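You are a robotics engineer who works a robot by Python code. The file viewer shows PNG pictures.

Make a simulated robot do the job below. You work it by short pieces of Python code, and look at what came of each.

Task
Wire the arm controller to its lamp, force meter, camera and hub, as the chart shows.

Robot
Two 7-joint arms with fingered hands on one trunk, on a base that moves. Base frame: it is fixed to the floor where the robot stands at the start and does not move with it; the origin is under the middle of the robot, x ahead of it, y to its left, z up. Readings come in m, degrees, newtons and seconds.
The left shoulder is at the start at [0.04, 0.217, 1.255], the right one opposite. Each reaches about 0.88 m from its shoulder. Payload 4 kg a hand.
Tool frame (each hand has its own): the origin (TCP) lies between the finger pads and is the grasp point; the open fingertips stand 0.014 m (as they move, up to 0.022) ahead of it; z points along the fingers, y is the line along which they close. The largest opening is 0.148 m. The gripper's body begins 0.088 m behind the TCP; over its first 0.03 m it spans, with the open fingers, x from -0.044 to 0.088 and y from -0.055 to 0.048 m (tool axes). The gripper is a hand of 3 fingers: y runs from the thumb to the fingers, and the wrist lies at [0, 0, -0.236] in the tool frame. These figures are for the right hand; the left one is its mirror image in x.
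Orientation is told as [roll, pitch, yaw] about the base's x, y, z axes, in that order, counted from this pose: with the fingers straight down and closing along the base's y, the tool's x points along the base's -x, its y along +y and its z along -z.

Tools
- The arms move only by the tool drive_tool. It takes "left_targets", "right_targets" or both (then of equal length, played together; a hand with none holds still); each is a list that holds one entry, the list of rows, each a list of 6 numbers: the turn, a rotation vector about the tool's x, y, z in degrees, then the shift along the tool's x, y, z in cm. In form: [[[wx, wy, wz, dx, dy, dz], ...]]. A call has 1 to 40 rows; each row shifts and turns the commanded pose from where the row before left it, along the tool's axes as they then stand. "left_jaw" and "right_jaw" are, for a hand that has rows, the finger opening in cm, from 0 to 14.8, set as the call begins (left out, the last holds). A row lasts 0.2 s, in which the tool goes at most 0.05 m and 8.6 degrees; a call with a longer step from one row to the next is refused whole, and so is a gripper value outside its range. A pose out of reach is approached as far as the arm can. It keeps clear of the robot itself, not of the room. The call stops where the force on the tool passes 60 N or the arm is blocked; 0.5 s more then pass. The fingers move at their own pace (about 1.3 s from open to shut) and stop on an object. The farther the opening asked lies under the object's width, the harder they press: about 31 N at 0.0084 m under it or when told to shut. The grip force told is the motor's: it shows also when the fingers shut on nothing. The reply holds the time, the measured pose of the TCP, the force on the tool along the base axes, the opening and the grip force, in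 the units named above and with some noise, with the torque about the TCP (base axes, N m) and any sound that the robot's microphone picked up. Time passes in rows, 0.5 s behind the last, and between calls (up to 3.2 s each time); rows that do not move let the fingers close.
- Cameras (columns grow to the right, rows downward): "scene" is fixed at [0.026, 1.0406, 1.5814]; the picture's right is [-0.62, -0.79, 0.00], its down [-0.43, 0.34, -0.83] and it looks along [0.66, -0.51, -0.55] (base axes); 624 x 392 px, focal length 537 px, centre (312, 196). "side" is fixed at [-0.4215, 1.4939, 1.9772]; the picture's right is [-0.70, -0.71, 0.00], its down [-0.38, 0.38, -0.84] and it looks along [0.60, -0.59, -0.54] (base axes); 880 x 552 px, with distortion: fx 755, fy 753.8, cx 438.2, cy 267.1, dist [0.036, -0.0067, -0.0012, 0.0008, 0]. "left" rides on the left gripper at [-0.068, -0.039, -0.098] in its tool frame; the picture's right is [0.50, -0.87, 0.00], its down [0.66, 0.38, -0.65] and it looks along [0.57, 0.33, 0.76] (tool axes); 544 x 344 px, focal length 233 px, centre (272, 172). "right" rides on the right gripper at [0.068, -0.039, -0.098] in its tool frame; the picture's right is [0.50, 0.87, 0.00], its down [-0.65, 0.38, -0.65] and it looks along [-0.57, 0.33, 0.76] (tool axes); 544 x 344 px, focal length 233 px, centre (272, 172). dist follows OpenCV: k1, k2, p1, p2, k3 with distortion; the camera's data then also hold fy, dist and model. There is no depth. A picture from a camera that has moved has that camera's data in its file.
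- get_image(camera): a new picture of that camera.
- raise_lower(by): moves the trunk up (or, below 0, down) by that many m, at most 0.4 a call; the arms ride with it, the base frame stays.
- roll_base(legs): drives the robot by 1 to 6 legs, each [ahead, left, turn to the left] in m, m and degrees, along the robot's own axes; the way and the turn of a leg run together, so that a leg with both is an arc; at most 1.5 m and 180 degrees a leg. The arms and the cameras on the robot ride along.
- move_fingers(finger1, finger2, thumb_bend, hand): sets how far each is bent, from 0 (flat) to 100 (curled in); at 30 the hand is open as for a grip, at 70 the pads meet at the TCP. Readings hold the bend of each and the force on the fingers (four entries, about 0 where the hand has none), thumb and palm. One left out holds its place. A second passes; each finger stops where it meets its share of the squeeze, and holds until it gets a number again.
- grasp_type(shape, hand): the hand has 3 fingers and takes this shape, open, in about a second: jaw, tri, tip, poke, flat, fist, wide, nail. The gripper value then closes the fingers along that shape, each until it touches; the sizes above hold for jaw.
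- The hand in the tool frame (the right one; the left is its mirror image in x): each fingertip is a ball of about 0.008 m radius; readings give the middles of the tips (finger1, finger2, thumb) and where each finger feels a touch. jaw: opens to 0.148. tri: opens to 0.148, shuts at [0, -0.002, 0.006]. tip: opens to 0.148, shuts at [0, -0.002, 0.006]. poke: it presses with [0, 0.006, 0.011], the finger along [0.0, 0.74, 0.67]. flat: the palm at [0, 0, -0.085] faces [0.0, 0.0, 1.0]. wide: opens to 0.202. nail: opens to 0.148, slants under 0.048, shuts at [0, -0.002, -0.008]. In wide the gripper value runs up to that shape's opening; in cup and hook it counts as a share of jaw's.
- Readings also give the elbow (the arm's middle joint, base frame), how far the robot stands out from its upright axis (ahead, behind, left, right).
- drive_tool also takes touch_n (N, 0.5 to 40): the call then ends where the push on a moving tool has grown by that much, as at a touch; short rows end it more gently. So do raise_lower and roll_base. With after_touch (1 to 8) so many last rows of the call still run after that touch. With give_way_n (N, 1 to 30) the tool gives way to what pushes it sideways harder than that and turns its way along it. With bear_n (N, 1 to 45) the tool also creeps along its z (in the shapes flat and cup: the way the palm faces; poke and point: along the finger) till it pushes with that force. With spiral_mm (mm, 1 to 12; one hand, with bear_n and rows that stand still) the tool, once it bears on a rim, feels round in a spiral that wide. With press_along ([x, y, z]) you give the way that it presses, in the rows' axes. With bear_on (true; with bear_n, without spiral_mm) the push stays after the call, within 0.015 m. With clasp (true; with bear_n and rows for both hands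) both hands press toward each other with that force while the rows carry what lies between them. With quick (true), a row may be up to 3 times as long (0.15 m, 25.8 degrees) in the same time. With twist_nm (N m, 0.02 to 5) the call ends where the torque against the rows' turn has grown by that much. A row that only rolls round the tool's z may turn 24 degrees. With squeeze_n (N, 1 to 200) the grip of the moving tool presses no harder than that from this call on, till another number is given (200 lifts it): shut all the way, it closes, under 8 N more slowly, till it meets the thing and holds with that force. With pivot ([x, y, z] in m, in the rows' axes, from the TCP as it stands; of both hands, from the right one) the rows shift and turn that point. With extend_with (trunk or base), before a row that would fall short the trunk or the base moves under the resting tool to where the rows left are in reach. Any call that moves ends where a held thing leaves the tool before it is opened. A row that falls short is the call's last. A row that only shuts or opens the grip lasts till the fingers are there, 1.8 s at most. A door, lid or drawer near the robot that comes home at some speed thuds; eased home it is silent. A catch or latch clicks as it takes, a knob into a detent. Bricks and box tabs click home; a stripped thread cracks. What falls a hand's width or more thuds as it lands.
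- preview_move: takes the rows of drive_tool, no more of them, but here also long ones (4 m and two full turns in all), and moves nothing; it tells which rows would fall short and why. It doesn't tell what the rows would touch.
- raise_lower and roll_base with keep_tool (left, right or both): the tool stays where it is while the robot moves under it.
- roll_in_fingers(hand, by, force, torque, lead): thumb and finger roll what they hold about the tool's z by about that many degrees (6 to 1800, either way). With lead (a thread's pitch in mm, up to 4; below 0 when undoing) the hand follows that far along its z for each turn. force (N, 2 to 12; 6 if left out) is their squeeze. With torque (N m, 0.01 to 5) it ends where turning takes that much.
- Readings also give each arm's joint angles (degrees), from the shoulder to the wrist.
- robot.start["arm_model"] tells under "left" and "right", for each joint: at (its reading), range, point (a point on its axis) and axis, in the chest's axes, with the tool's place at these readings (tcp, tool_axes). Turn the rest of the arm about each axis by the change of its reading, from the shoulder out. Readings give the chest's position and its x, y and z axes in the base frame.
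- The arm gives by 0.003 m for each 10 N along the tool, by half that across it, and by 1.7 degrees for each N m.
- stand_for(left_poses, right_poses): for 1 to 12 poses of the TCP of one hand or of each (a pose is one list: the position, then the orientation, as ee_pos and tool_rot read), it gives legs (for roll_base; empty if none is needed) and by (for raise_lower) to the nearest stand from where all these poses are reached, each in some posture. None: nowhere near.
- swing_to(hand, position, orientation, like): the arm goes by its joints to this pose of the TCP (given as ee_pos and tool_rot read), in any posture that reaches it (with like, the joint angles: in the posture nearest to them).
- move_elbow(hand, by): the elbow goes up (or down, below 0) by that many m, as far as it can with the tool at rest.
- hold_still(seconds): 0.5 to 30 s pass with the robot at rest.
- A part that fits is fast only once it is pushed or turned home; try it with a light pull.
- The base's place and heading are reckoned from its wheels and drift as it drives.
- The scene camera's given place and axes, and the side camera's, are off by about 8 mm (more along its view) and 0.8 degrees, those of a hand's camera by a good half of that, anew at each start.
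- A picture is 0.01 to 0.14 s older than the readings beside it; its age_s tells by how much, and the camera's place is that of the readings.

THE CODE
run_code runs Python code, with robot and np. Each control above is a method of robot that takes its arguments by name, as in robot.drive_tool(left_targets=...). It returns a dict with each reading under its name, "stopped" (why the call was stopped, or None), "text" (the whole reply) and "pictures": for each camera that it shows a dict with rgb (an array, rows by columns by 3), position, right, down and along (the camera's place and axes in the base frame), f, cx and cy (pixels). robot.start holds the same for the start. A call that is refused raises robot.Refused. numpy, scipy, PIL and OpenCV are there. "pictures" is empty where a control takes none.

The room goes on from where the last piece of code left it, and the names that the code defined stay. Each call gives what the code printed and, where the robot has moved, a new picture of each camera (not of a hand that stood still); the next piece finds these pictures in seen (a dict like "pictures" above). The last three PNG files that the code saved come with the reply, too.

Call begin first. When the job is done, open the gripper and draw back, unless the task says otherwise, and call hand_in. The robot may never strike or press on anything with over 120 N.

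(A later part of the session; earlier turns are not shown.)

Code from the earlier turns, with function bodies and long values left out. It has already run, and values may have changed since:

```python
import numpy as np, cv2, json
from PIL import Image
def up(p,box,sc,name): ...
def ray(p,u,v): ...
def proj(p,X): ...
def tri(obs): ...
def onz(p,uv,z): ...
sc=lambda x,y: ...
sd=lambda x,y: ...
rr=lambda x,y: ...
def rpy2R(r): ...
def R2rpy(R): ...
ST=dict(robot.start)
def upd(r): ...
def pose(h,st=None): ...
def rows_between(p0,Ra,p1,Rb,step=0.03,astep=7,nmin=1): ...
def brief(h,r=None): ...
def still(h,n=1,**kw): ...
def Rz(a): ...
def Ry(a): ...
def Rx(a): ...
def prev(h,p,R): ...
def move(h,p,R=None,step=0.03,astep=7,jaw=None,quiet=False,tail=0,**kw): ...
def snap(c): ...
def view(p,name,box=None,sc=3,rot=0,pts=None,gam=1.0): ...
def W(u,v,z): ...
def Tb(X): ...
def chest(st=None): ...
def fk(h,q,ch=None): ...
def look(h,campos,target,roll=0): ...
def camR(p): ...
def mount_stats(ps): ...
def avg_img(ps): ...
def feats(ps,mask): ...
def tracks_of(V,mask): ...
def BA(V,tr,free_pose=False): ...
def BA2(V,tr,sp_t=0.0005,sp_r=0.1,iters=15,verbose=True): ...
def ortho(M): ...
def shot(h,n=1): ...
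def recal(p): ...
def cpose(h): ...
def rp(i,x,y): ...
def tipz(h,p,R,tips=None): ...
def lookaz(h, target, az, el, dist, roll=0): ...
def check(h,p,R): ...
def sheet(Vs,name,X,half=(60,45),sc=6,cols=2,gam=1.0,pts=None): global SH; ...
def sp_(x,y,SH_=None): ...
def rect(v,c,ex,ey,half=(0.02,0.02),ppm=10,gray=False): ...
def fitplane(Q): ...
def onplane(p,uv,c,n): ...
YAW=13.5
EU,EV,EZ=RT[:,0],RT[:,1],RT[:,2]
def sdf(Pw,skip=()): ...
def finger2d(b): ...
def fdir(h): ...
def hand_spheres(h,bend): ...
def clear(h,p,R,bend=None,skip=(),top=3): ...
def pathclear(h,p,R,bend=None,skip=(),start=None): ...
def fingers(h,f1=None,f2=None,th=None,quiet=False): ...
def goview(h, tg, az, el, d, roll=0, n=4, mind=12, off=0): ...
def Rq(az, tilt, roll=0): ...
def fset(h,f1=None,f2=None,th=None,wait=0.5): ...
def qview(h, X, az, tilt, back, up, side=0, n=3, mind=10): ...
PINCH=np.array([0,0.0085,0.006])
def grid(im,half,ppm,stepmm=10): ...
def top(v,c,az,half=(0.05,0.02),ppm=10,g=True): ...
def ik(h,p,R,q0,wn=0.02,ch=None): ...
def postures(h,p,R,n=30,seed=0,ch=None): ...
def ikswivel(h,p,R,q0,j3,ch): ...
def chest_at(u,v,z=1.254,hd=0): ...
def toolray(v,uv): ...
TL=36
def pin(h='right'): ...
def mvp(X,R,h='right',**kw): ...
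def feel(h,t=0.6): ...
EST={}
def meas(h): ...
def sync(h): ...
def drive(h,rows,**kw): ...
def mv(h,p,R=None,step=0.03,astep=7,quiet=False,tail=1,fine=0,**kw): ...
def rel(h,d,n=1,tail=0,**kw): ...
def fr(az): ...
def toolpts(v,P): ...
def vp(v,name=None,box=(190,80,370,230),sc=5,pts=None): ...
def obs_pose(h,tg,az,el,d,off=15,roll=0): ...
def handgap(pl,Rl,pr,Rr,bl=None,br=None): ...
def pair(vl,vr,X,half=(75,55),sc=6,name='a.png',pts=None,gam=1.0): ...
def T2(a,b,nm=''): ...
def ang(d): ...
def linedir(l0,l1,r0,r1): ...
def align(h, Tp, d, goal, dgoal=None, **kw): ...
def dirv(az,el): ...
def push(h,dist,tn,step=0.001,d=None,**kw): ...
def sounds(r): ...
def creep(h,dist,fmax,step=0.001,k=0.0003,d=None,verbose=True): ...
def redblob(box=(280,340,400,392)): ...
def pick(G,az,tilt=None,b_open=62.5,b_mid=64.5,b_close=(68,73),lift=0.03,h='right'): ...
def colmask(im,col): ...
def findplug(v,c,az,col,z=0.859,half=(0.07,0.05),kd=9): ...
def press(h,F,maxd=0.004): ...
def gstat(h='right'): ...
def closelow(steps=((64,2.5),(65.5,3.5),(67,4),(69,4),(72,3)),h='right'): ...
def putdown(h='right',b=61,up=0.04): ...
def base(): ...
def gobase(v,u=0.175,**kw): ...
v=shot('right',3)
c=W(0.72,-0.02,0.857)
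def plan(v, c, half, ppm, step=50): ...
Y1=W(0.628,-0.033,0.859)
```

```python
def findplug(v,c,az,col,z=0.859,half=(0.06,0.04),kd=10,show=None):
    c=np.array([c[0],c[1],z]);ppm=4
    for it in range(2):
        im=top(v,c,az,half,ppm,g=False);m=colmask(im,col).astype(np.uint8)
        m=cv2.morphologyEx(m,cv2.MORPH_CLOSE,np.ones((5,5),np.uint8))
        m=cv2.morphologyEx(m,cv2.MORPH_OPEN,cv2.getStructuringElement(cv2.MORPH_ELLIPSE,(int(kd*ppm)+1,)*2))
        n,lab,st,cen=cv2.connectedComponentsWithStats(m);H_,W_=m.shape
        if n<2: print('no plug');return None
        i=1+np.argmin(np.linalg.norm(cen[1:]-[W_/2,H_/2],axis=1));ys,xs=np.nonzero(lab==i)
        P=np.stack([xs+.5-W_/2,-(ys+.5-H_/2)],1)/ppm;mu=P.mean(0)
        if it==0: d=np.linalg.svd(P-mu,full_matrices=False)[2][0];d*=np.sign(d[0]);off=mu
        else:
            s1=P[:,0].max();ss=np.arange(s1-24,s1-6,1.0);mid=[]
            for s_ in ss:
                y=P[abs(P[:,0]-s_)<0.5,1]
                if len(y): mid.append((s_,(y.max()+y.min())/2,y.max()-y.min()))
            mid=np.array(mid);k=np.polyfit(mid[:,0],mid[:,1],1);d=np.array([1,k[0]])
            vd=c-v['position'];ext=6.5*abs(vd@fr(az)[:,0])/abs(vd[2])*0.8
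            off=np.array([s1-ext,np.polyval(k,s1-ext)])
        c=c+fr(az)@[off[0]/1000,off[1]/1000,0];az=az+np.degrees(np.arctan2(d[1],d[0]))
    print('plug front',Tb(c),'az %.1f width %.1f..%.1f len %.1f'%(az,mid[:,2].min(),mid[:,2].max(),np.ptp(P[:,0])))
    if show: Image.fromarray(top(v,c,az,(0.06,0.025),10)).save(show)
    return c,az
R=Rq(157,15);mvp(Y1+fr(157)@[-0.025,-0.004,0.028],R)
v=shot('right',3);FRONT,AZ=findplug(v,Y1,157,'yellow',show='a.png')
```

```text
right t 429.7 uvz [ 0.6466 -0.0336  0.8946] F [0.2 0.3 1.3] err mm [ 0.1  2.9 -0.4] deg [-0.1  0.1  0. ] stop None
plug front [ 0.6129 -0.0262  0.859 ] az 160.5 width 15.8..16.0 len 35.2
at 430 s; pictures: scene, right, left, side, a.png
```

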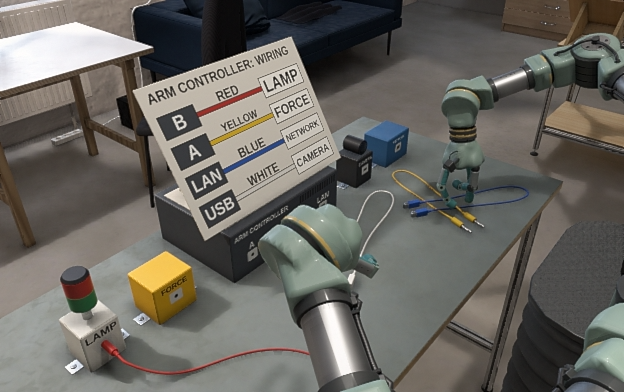

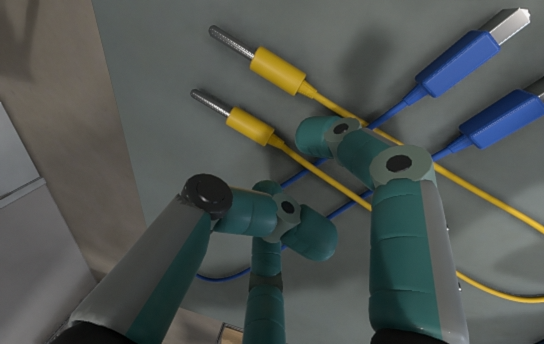

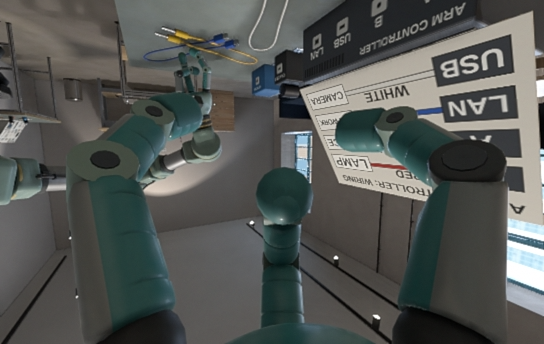

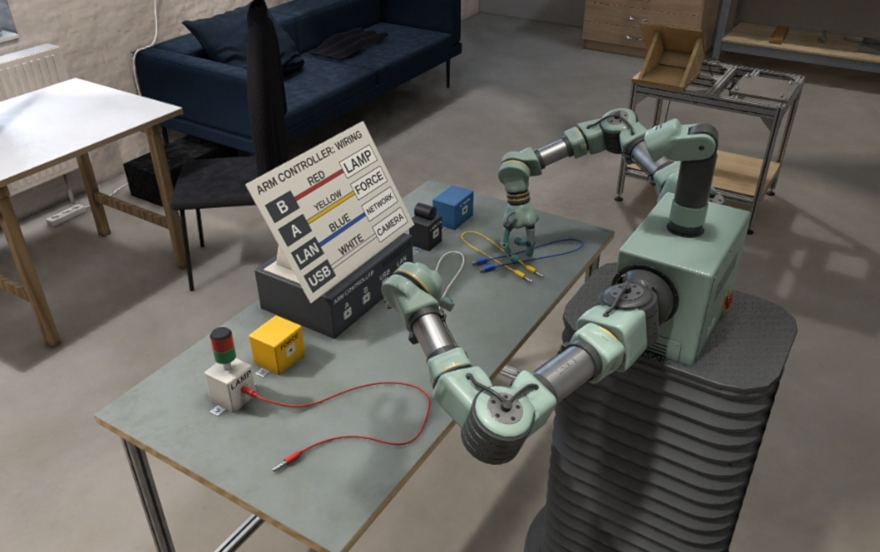

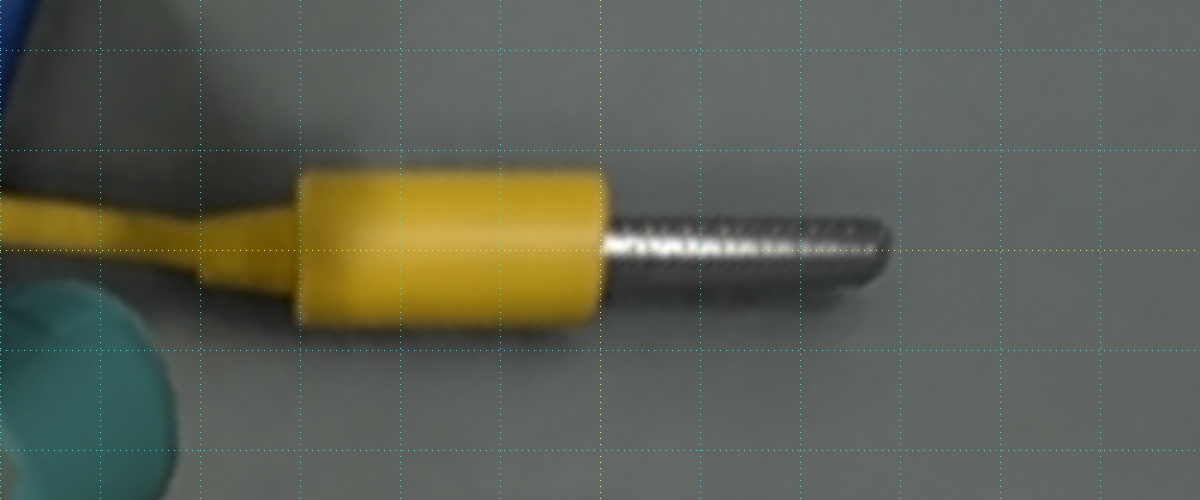

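```python
def mvf(X,R,h='right',**kw):
    # free move of the pinch point with an empty hand: go on if the stop only tells of the earlier release
    r=mvp(X,R,h,**kw)
    if r['stopped'] and 'left the tool' in r['stopped']: r=mvp(X,R,h,**kw)
    return r
def pick(FRONT,az,tilt=36,back=0.017,bs=(62.5,64.5,66,69,72),h='right',hover=0.012):
    R=Rq(az,tilt);G=FRONT-fr(az)[:,0]*back;G[2]=0.859
    fingers(h,bs[0],bs[0],quiet=True)
    mvf(G+[0,0,0.024],R,quiet=True);mvf(G+[0,0,hover],R,step=0.006,quiet=True)
    r=rel(h,[0,0,-0.016],12,touch_n=1.5);z0=Tb(pin()[0])[2];print('touch',Tb(pin()[0]),bool(r['stopped']),end='');gstat(h)
    if z0>0.8645 or not r['stopped']: print('unexpected height');return False
    rel(h,[0,0,0.001],1);va=shot(h,2)
    fingers(h,bs[1],bs[1],quiet=True)
    r=rel(h,[0,0,-0.005],10,touch_n=1.2);rel(h,[0,0,0.0007],1);print('touch',Tb(pin()[0]),bool(r['stopped']),end='');gstat(h)
    for b,F in zip(bs[2:],(2.5,2.5,0,0)):
        fingers(h,b,b,quiet=True);f=press(h,F) if F else 0;print(b,'Fz %.1f'%f,'z %.4f'%Tb(pin()[0])[2],end='');gstat(h)
    rel(h,[0,0,0.008],4,tail=1);gstat(h)
    vb=shot(h,2);Image.fromarray(np.hstack([vp(va),vp(vb)])).save('pick.png')
    return min(ST[h+'_finger forces'][:2])>3
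print(pick(FRONT,AZ,15))
```

```text
touch [ 0.6307 -0.0309  0.8613] True  ff [2.0, 0.0] tips [[18.6, 10.3, 5.9], [-19.5, 13.0, 6.3]] 
touch [ 0.6277 -0.0298  0.8593] True  ff [0.0, 0.3] tips [[16.0, 9.2, 5.1], [-16.2, 10.2, 6.1]] 
Traceback (most recent call last):
  File "code60", line 21, in <module>
    print(pick(FRONT,AZ,15))
          ~~~~^^^^^^^^^^^^^
  File "code60", line 17, in pick
    fingers(h,b,b,quiet=True);f=press(h,F) if F else 0;print(b,'Fz %.1f'%f,'z %.4f'%Tb(pin()[0])[2],end='');gstat(h)
                                ~~~~~^^^^^
  File "code49", line 24, in press
    r=rel(h,[0,0,-min(0.0012,(F-f)*0.0004+0.0002)],1,tail=3);f=Tb(r[h+'_mean force'])[2]
                                                                  ~^^^^^^^^^^^^^^^^^
KeyError: 'right_mean force'
at 444 s; pictures: scene, right, side
```

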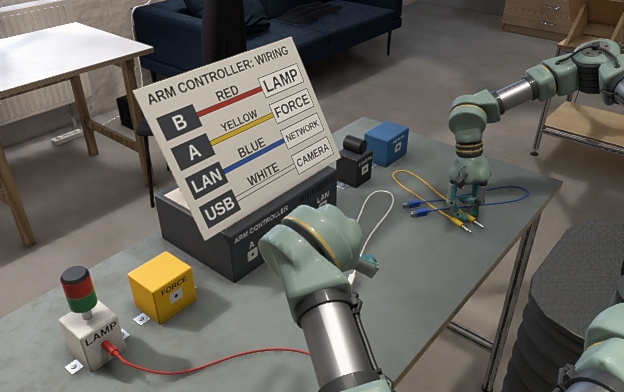

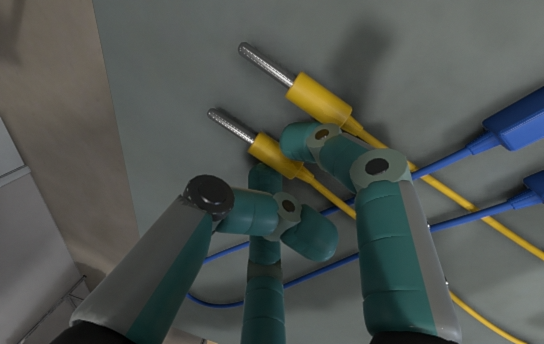

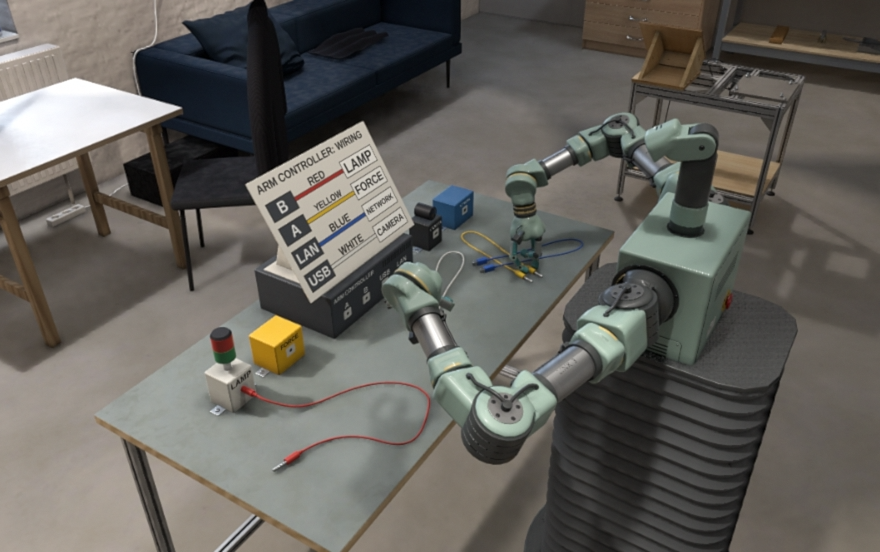

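```python
print(ST['stopped'],ST['right_ft_force'],ST['right_finger forces'],ST['right_joint angles'])
def mforce(h,r): return Tb(r[h+'_mean force']) if h+'_mean force' in r else feel(h,0.5)
def press(h,F,maxd=0.004):
    f=feel(h,0.5)[2]
    for i in range(4):
        if f>F-0.8: break
        r=rel(h,[0,0,-min(0.0012,(F-f)*0.0004+0.0002)],1,tail=3)
        if r['stopped']: print('[',r['stopped'][:70],']',end='')
        f=mforce(h,r)[2]
    return f
h='right'
for b,F in((66,2.5),(69,2.5),(72,0)):
    fingers(h,b,b,quiet=True);f=press(h,F) if F else 0;print(b,'Fz %.1f'%f,'z %.4f'%Tb(pin()[0])[2],end='');gstat(h)
rel(h,[0,0,0.008],4,tail=1);gstat(h)
vp(shot(h,2),'a.png');
```

```text
stopped in row 2 (right hand): the held thing left the tool; the commanded pose is now the measured one [-0.9, 0.6, 0.7] [0.8, 0.3, 0.0, 0.0, 0.0, 0.0] [101.5, 44.8, -121.2, 96.8, -94.9, 86.3, -142.6]
[ stopped in row 3 (right hand): the held thing left the tool; the comma ][ stopped in row 2 (right hand): the held thing left the tool; the comma ]66 Fz 2.8 z 0.8587  ff [2.4, 1.9] tips [[13.5, 10.5, 6.3], [-14.3, 8.7, 6.4]] contact dz mm [-6.6 -4. ]
69 Fz 5.4 z 0.8611  ff [1.3, 7.5] tips [[12.1, -5.3, 7.0], [-8.9, 9.0, 7.8]] contact dz mm [-3.1 -7. ]
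72 Fz 0.0 z 0.8584  ff [4.5, 0.1] tips [[3.1, -3.7, 1.7], [-5.8, 4.2, 4.8]] 
  ff [0.0, 0.0] tips [[6.7, 3.6, 4.7], [-5.8, 1.4, 3.9]]
at 458 s; pictures: scene, right, side, a.png
```

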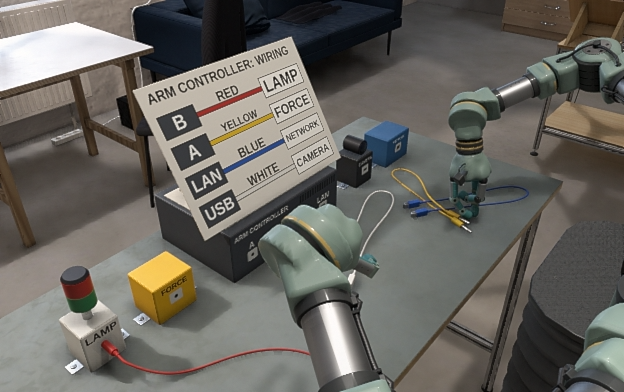

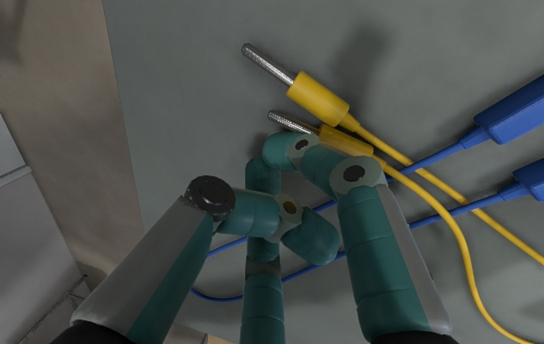

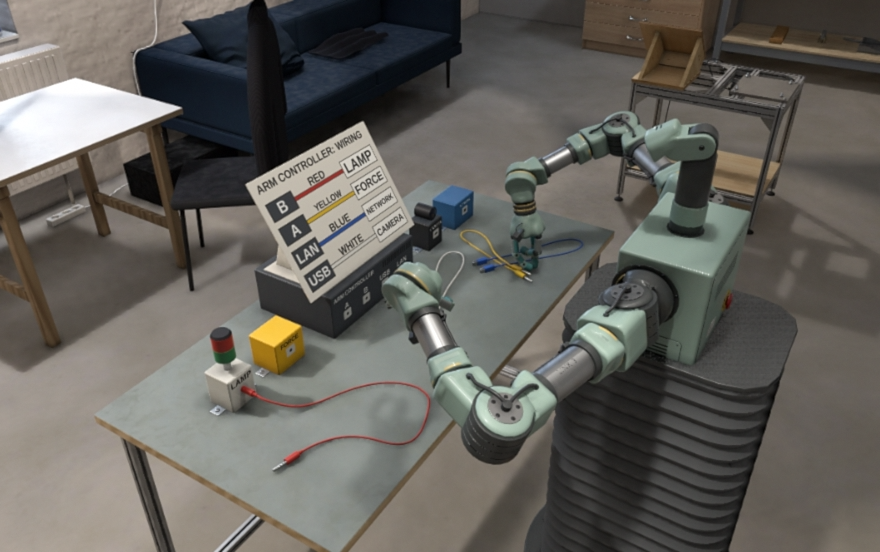

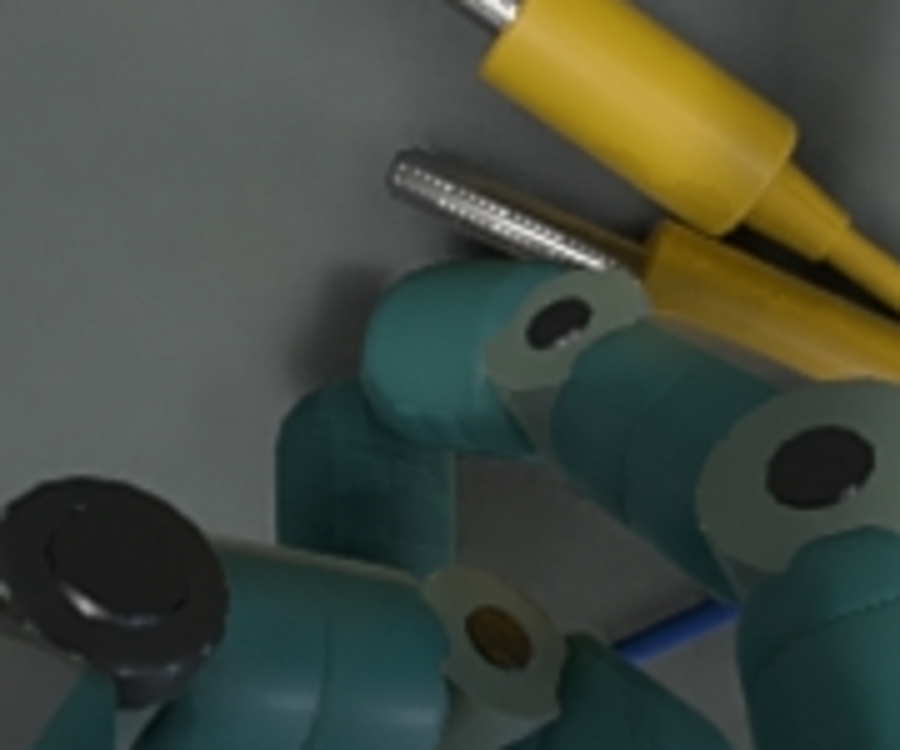

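```python
rel('right',[0,0,0.025],3);fingers('right',70,70,quiet=True);fingers('right',56,56)
mvf(Y1+fr(160)@[-0.0,0.02,0.035],Rq(160,15))
v=shot('right',3)
Image.fromarray(plan(v,W(0.66,-0.01,0.858),(0.09,0.09),7,10)).save('a.png')
```

```text
right bend [56.0, 56.0, 100.0] ff [0.0, 0.0, 0.1, 0.0, 0.1, 0.0] tips [[28.7, 17.1, 6.3], [-28.6, 17.0, 6.0], [-0.4, 28.7, -37.4]] F [0.5, 1.1, 0.1] None
right t 462.8 uvz [ 0.6137 -0.0488  0.9012] F [0.1 0.7 0.2] err mm [-1.2  0.7 -0.8] deg [ 0.1 -0.2 -0. ] stop None
at 463 s; pictures: scene, right, side, a.png
```

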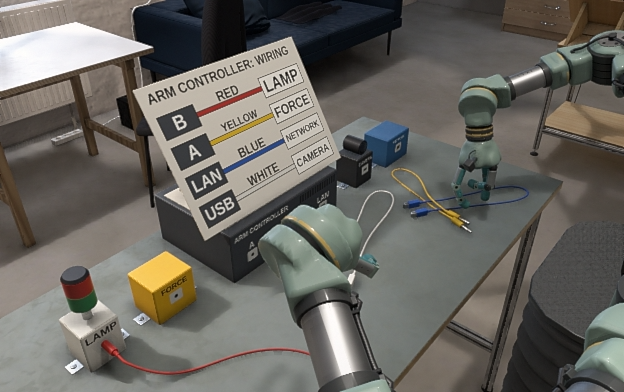

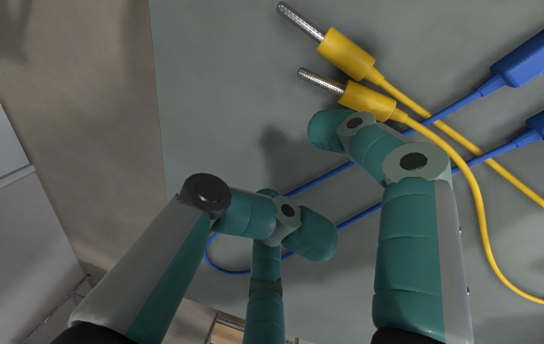

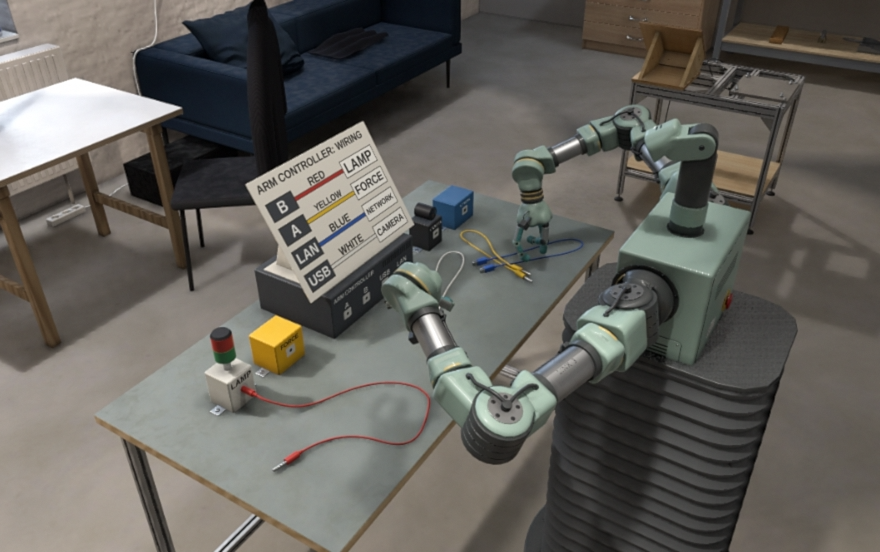

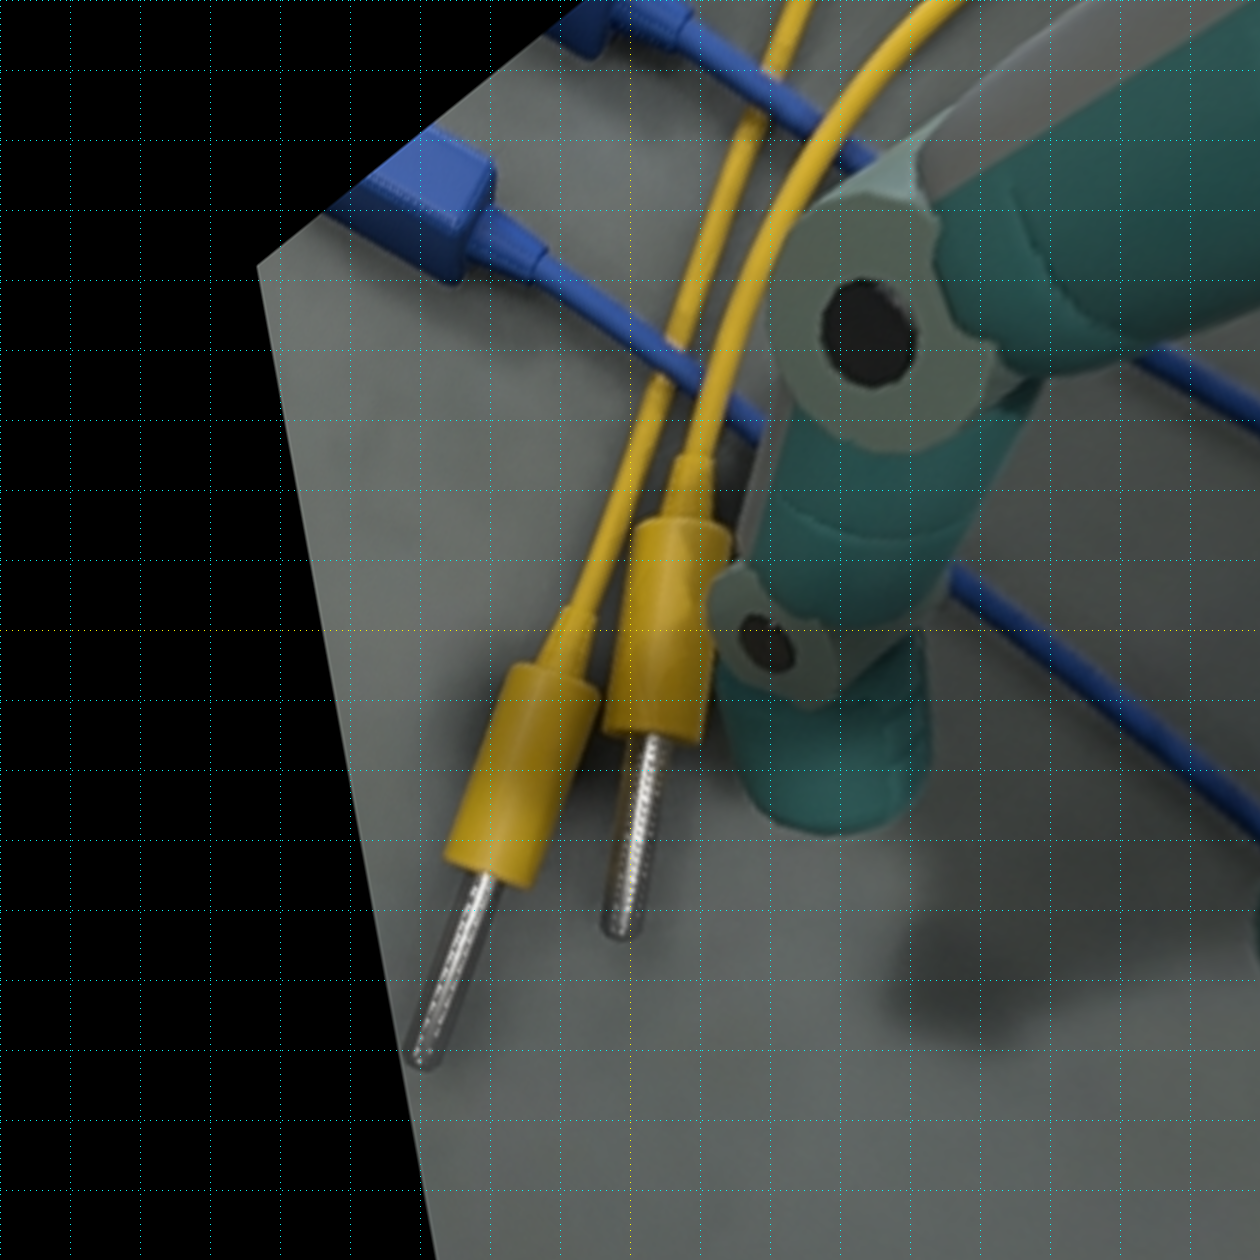

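```python
fingers('right',60,60,quiet=True)
def mvt(i,X,R,h='right',**kw):
    # move so that fingertip i stands at X
    t=np.array(ST[h+'_fingertips'][i]);r=mv(h,np.array(X)-R@t,R,**kw)
    if r['stopped'] and 'left the tool' in r['stopped']: r=mv(h,np.array(X)-R@t,R,**kw)
    return r
R=Rq(160,15);Y2=W(0.639,0.005,0.858);lft=fr(160)[:,1]
A_=Y2+lft*0.0105
mvt(1,A_+[0,0,0.028],R,quiet=True);mvt(1,A_+[0,0,0.0105],R,step=0.004,touch_n=1.5)
mvt(1,A_-lft*0.007+[0,0,0.006],R,step=0.002,touch_n=2,quiet=True)
mvt(1,A_-lft*0.034+[0,0,0.005],R,step=0.002,touch_n=2)
rel('right',lft*0.004+[0,0,0.025],3)
mvf(W(0.66,-0.015,0.859)+fr(170)@[-0.022,0.0,0.03],Rq(165,15))
v=shot('right',3)
Image.fromarray(plan(v,W(0.66,-0.01,0.858),(0.09,0.09),7,10)).save('a.png')
```

```text
right t 466.5 uvz [0.6334 0.0207 0.877 ] F [ 0.6 -0.2  0.6] err mm [ 0.1 -0.2 -0.1] deg [ 0.  -0.1 -0. ] stop None
right t 468.5 uvz [0.6371 0.0274 0.8729] F [-0.5 -0.8 -0.3] err mm [ 1.4 -0.1  0.3] deg [ 0.1 -0.2 -0. ] stop stopped in row 6 (right hand): the force on the tool changed by as much as was asked; the commanded pose now lies on the row's line, as far along as the tool got
right t 472.0 uvz [0.6425 0.0486 0.8719] F [-0.2 -0.1 -1.1] err mm [-0.7 -0.6 -0.6] deg [ 0.1 -0.1 -0. ] stop None
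right t 474.1 uvz [ 0.6752 -0.0174  0.898 ] F [-0.9  1.  -0.3] err mm [-0.1 -0.3  1. ] deg [ 0.1  0.1 -0.2] stop None
at 474 s; pictures: scene, right, side, a.png
```

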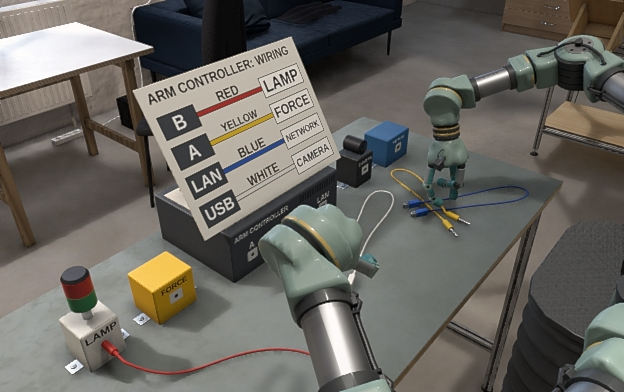

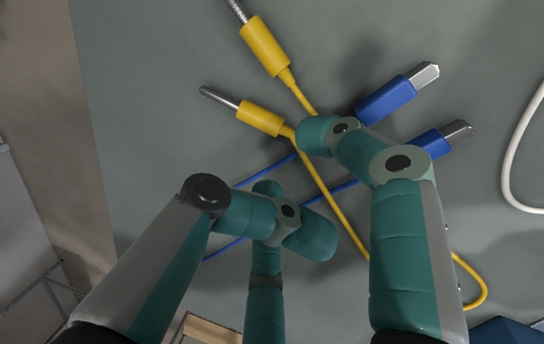

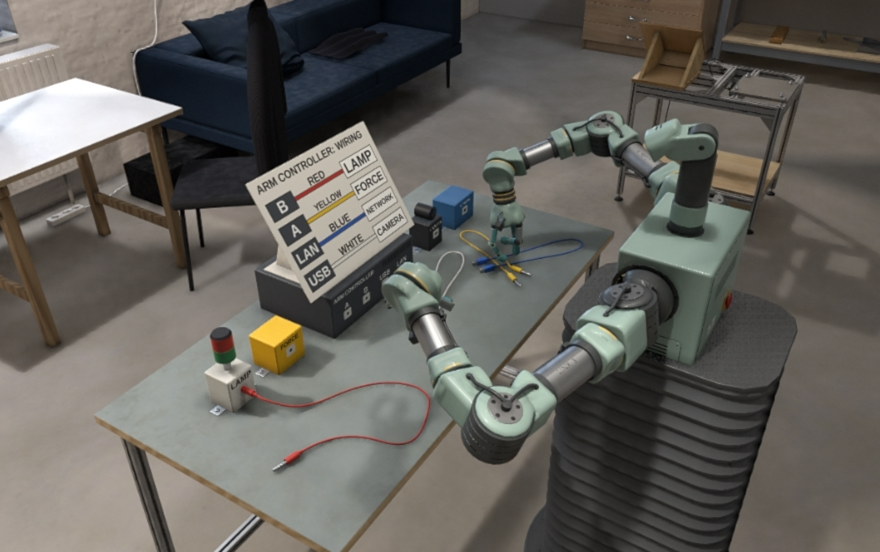

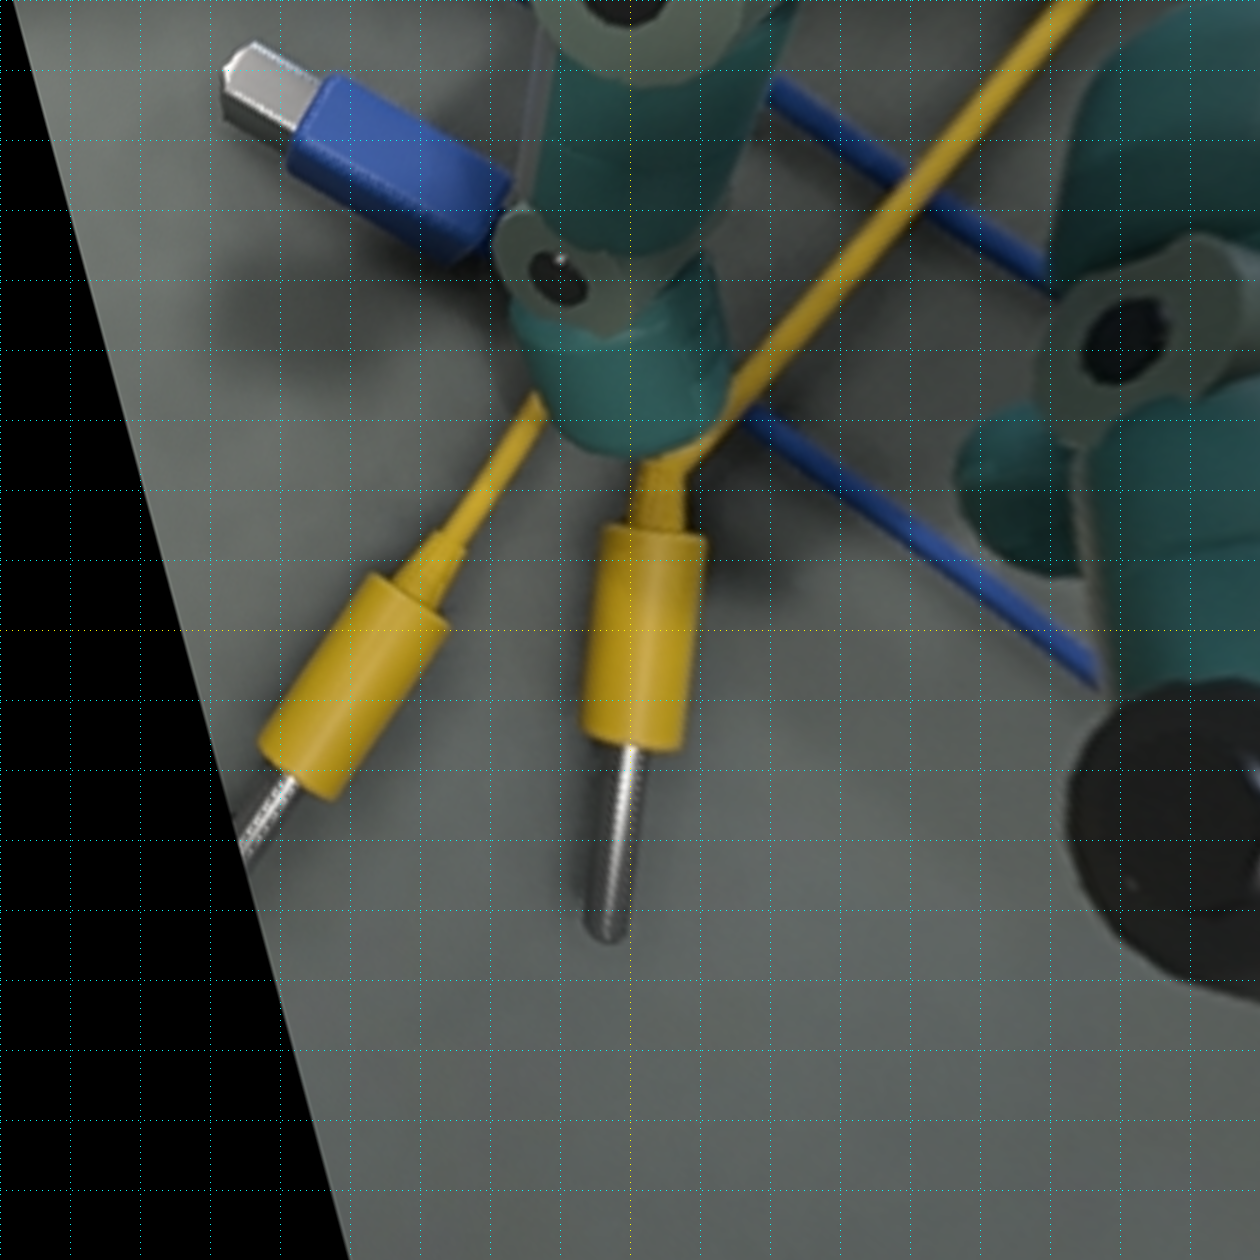

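```python
def relq(h,d,n=1,tail=0,**kw):
    # shift that is finished even if the call ends early with the 'left the tool' notice
    goal=EST[h][0]+np.array(d);r=rel(h,d,n,tail,**kw)
    for i in range(2):
        if r['stopped'] and 'left the tool' in r['stopped']:
            print('[notice]',end='');rest=goal-EST[h][0]
            if np.linalg.norm(d)>0.003 and rest@d>0: r=rel(h,np.array(d)*min(1,(rest@d)/(np.array(d)@d)),n,tail,**kw)
            else: break
    return r
def pick1(FRONT,az,tilt=36,back=0.017,bs=(62.5,64.5,67),h='right',hover=0.012):
    R=Rq(az,tilt);G=FRONT-fr(az)[:,0]*back;G[2]=0.859
    fingers(h,bs[0],bs[0],quiet=True)
    mvf(G+[0,0,0.026],R,quiet=True);mvf(G+[0,0,hover],R,step=0.006,quiet=True)
    r=relq(h,[0,0,-0.016],14,touch_n=1.8);z0=Tb(pin()[0])[2];print('touch',Tb(pin()[0]),bool(r['stopped']),end='');gstat(h)
    if z0>0.8645 or not r['stopped']: print('unexpected height');return False
    up=0.0022-0.003*np.sin(np.radians(tilt));relq(h,[0,0,max(up,0.001)],1,tail=1);global va;va=shot(h,2)
    for b in bs[1:]: fingers(h,b,b,quiet=True);print(b,feel(h,0.5).round(1),end='');gstat(h)
    return True
def pick2(F=4,bs=(69,72),h='right',nmax=8):
    for i in range(nmax):
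        r=rel(h,[0,0,-0.0007],1,tail=3);f=mforce(h,r);print('Fz %.1f'%f[2],end='');gstat(h)
        if f[2]>F: break
    relq(h,[0,0,0.007],5,tail=1);print('lifted',end='');gstat(h)
    if min(ST[h+'_finger forces'][:2])>0.5:
        for b in bs: fingers(h,b,b,quiet=True);print(b,end='');gstat(h)
    vb=shot(h,2);Image.fromarray(np.hstack([vp(va),vp(vb)])).save('pick.png')
    return min(ST[h+'_finger forces'][:2])>3
FRONT,AZ=findplug(v,W(0.659,-0.012,0.859),173,'yellow')
R=Rq(AZ,15);print(check('right',FRONT-R@PINCH,R))
if pick1(FRONT,AZ,15,back=0.016): Image.fromarray(np.hstack([vp(va),vp(shot('right',2))])).save('a.png')
```

```text
plug front [ 0.6442 -0.0094  0.859 ] az 172.8 width 15.0..15.2 len 35.0
every row is in reach
touch [ 0.6592 -0.0104  0.8599] True  ff [1.2, 0.2] tips [[21.0, 12.3, 5.6], [-20.2, 12.0, 5.2]] 
64.5 [-0.1  0.3  0.2]  ff [0.0, 0.0] tips [[16.6, 10.6, 6.1], [-16.4, 8.9, 6.3]] 
67 [0.7 0.2 0.5]  ff [4.3, 4.1] tips [[11.5, 6.2, 7.1], [-11.8, 5.6, 5.8]] contact dz mm [-2.2 -3.4]
at 485 s; pictures: scene, right, side, a.png
```

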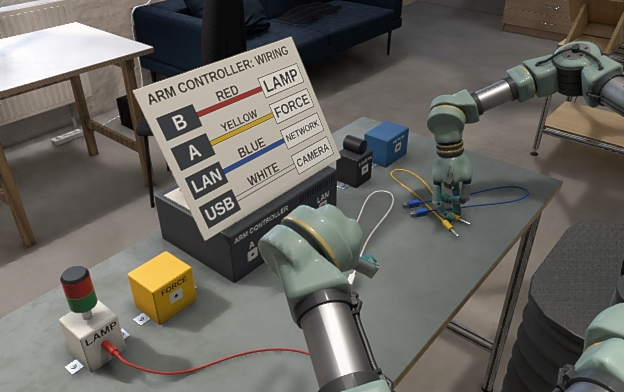

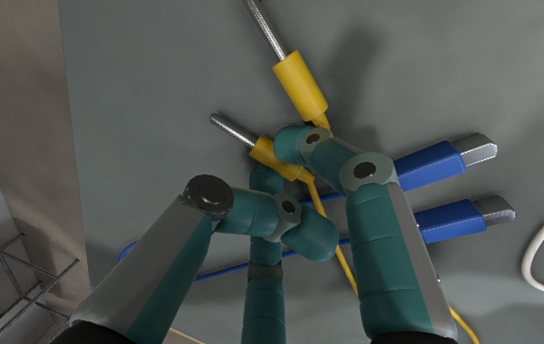

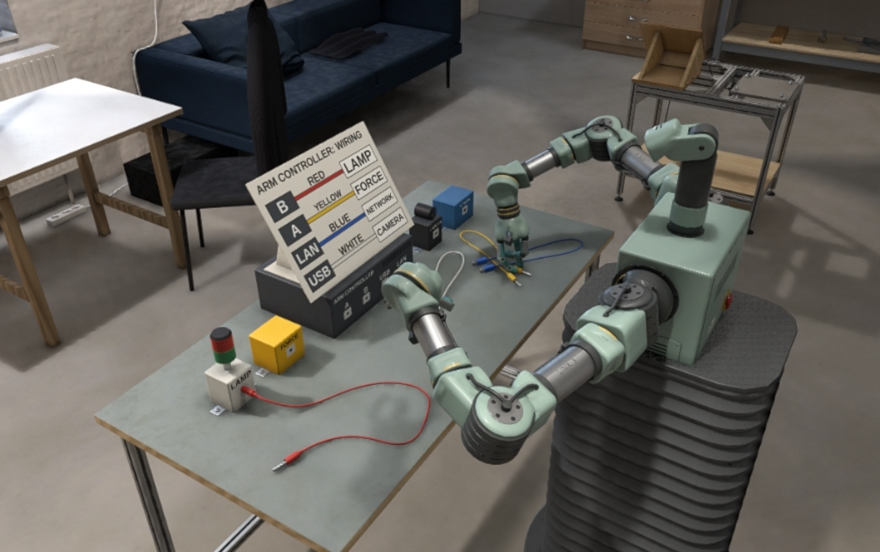

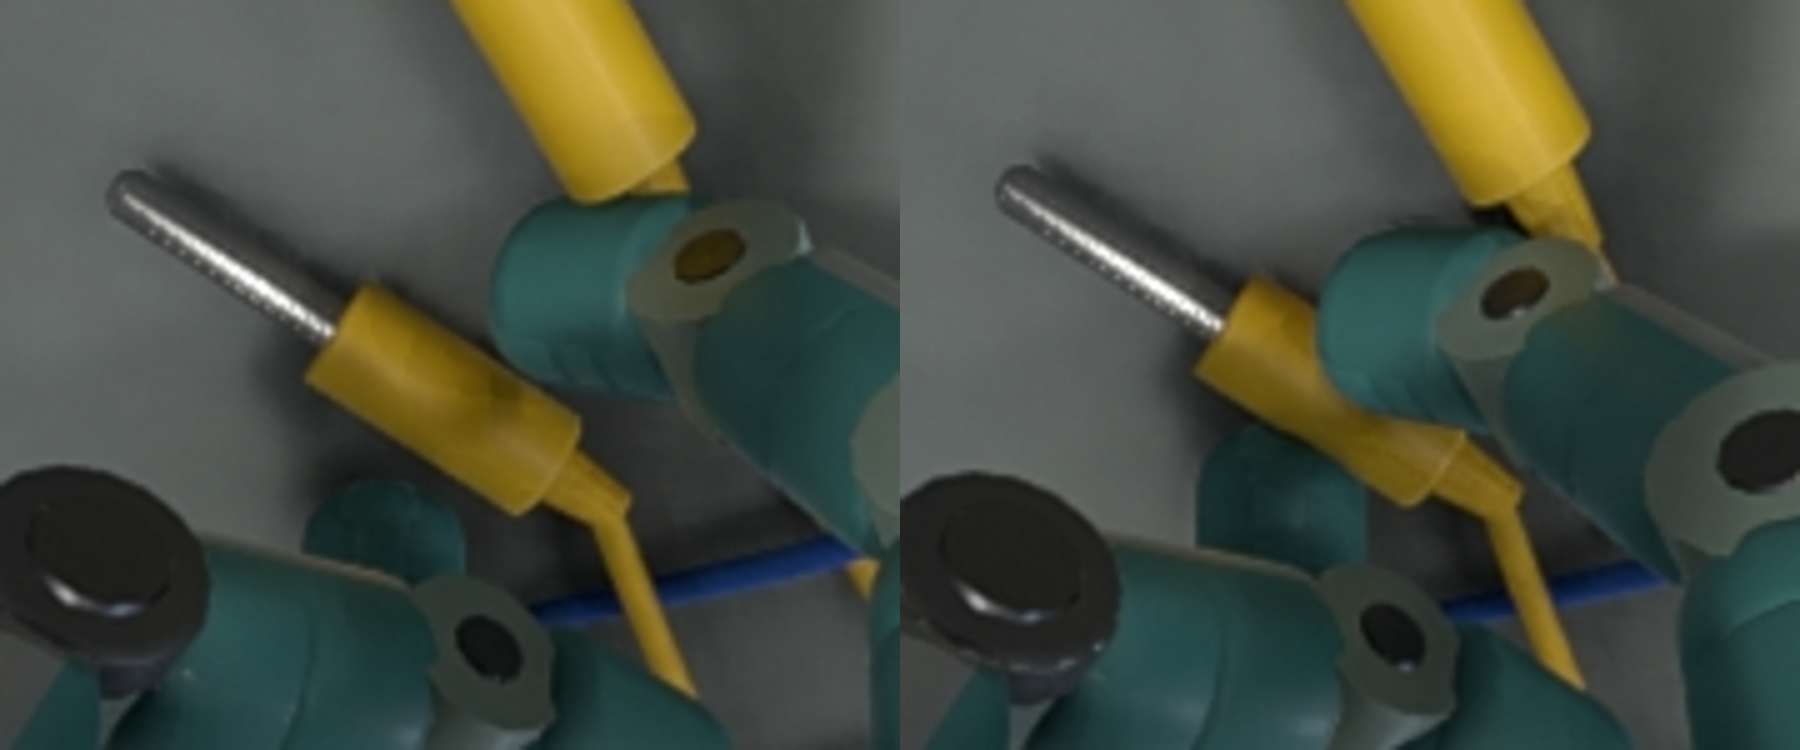

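```python
print(pick2(F=5,bs=(69,71)))
```

```text
Fz 0.8  ff [4.5, 3.9] tips [[11.5, 6.2, 7.1], [-11.8, 6.8, 5.8]] contact dz mm [-1.6 -2.7]
Fz 1.9  ff [1.9, 1.6] tips [[11.9, 6.8, 4.6], [-13.6, 6.7, 7.6]] contact dz mm [-3.3 -0.9]
Fz 1.6  ff [2.8, 3.3] tips [[13.1, 5.9, 6.4], [-12.2, 6.0, 5.5]] contact dz mm [-0.5 -1.9]
Fz 2.1  ff [3.2, 4.0] tips [[12.7, 6.0, 4.0], [-12.2, 6.0, 5.5]] contact dz mm [-2.6 -1.8]
Fz 2.3  ff [3.3, 4.2] tips [[12.7, 6.0, 4.0], [-12.2, 6.0, 5.5]] contact dz mm [-2.8 -1.4]
Fz 6.8  ff [4.9, 7.1] tips [[12.1, 8.3, 6.5], [-12.8, 7.6, 7.2]] contact dz mm [-2.9 -3.9]
lifted  ff [3.3, 3.4] tips [[13.8, 4.2, 4.5], [-10.7, 4.0, 4.1]] contact dz mm [-2.1 -1.2]
69  ff [9.8, 10.2] tips [[9.6, 8.2, 7.8], [-10.0, 5.0, 6.8]] contact dz mm [-3.5 -6.7]
71  ff [0.0, 8.1] tips [[9.8, -4.2, 2.3], [-0.1, 3.7, 2.0]] 
False
at 496 s; pictures: scene, right, side, pick.png
```

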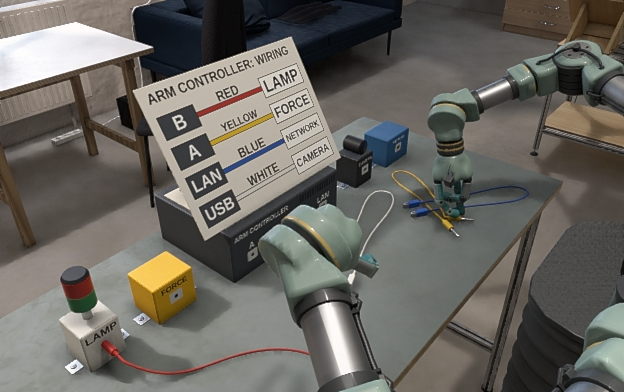

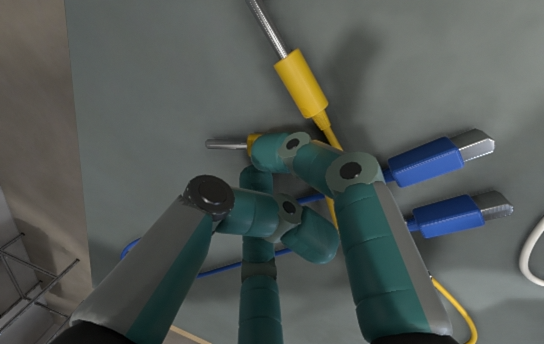

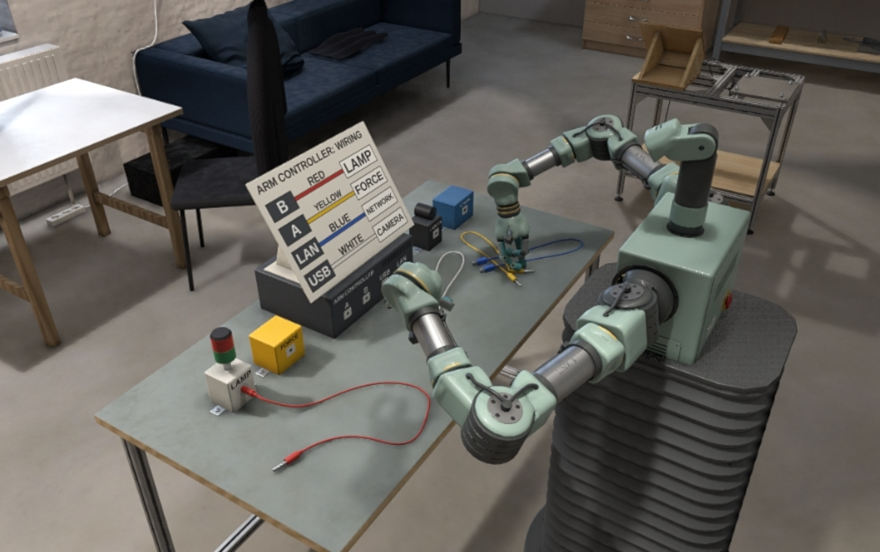

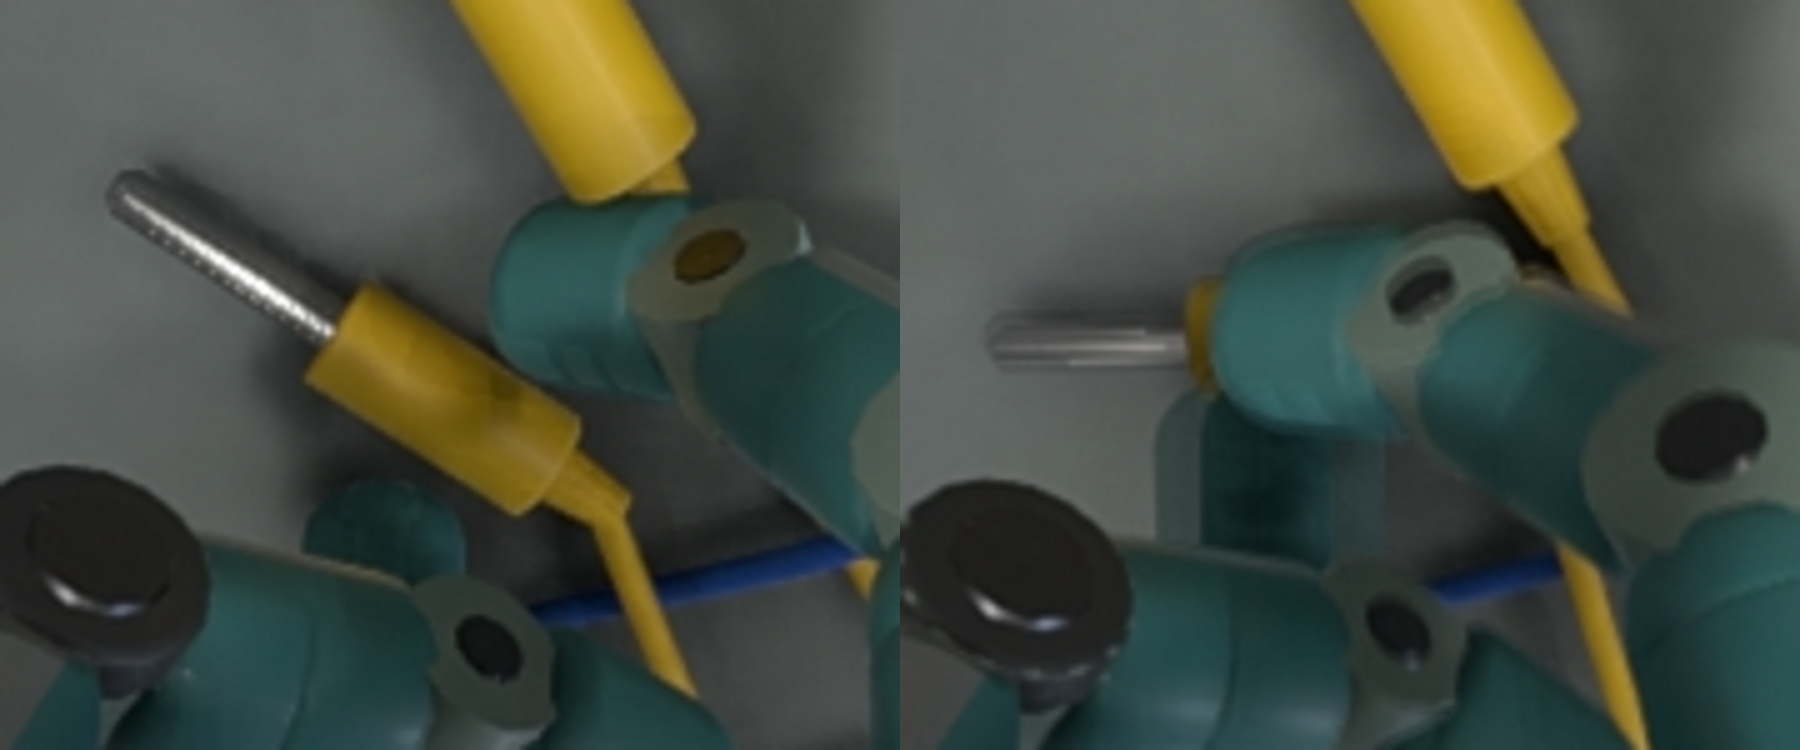

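```python
def jit(h='right',n=6,show=None):
    ps=[robot.get_image(camera=h)['pictures'][h] for i in range(n)]
    A=np.array([cv2.GaussianBlur(p['rgb'].astype(np.float32).mean(2),(0,0),1) for p in ps]);A=A/A.mean((1,2),keepdims=True)*100;sd=A.std(0)
    if show: Image.fromarray(np.clip(sd*20,0,255).astype(np.uint8)).resize((1088,688)).save(show)
    return 'jit f1 %.1f f2 %.1f th %.1f'%(np.percentile(sd[110:200,270:400],99),np.percentile(sd[240:340,230:300],99),np.percentile(sd[170:260,150:240],99))
print(jit(show='a.png'),ST['time'])
for i in range(3): upd(robot.hold_still(seconds=0.5));gstat();print(ST['right_fingertips'][2],ST['right_finger forces'],jit())
rel('right',[0,0,0.02],3,tail=2);gstat();print(jit())
```

```text
jit f1 0.8 f2 0.9 th 0.9 495.7
  ff [1.3, 0.0] tips [[4.9, -2.7, 0.5], [-6.6, 3.9, 7.1]] 
[0.0005, 0.0278, -0.0385] [1.3, 0.0, 0.0, 0.0, 0.1, 0.0] jit f1 0.5 f2 0.5 th 0.5
  ff [1.3, 0.0] tips [[4.9, -2.7, 0.5], [-6.6, 3.9, 7.1]] 
[0.0005, 0.0278, -0.0385] [1.3, 0.0, 0.0, 0.0, 0.0, 0.0] jit f1 0.5 f2 0.6 th 0.5
  ff [1.2, 0.0] tips [[4.9, -2.7, 0.5], [-6.6, 3.9, 7.1]] 
[0.0005, 0.0278, -0.0385] [1.2, 0.0, 0.0, 0.1, 0.0, 0.0] jit f1 0.6 f2 0.6 th 0.6
  ff [0.0, 0.0] tips [[4.9, -2.7, 0.5], [-6.6, 3.9, 7.1]] 
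jit f1 0.6 f2 0.6 th 0.6
at 499 s; pictures: scene, right, side, a.png
```

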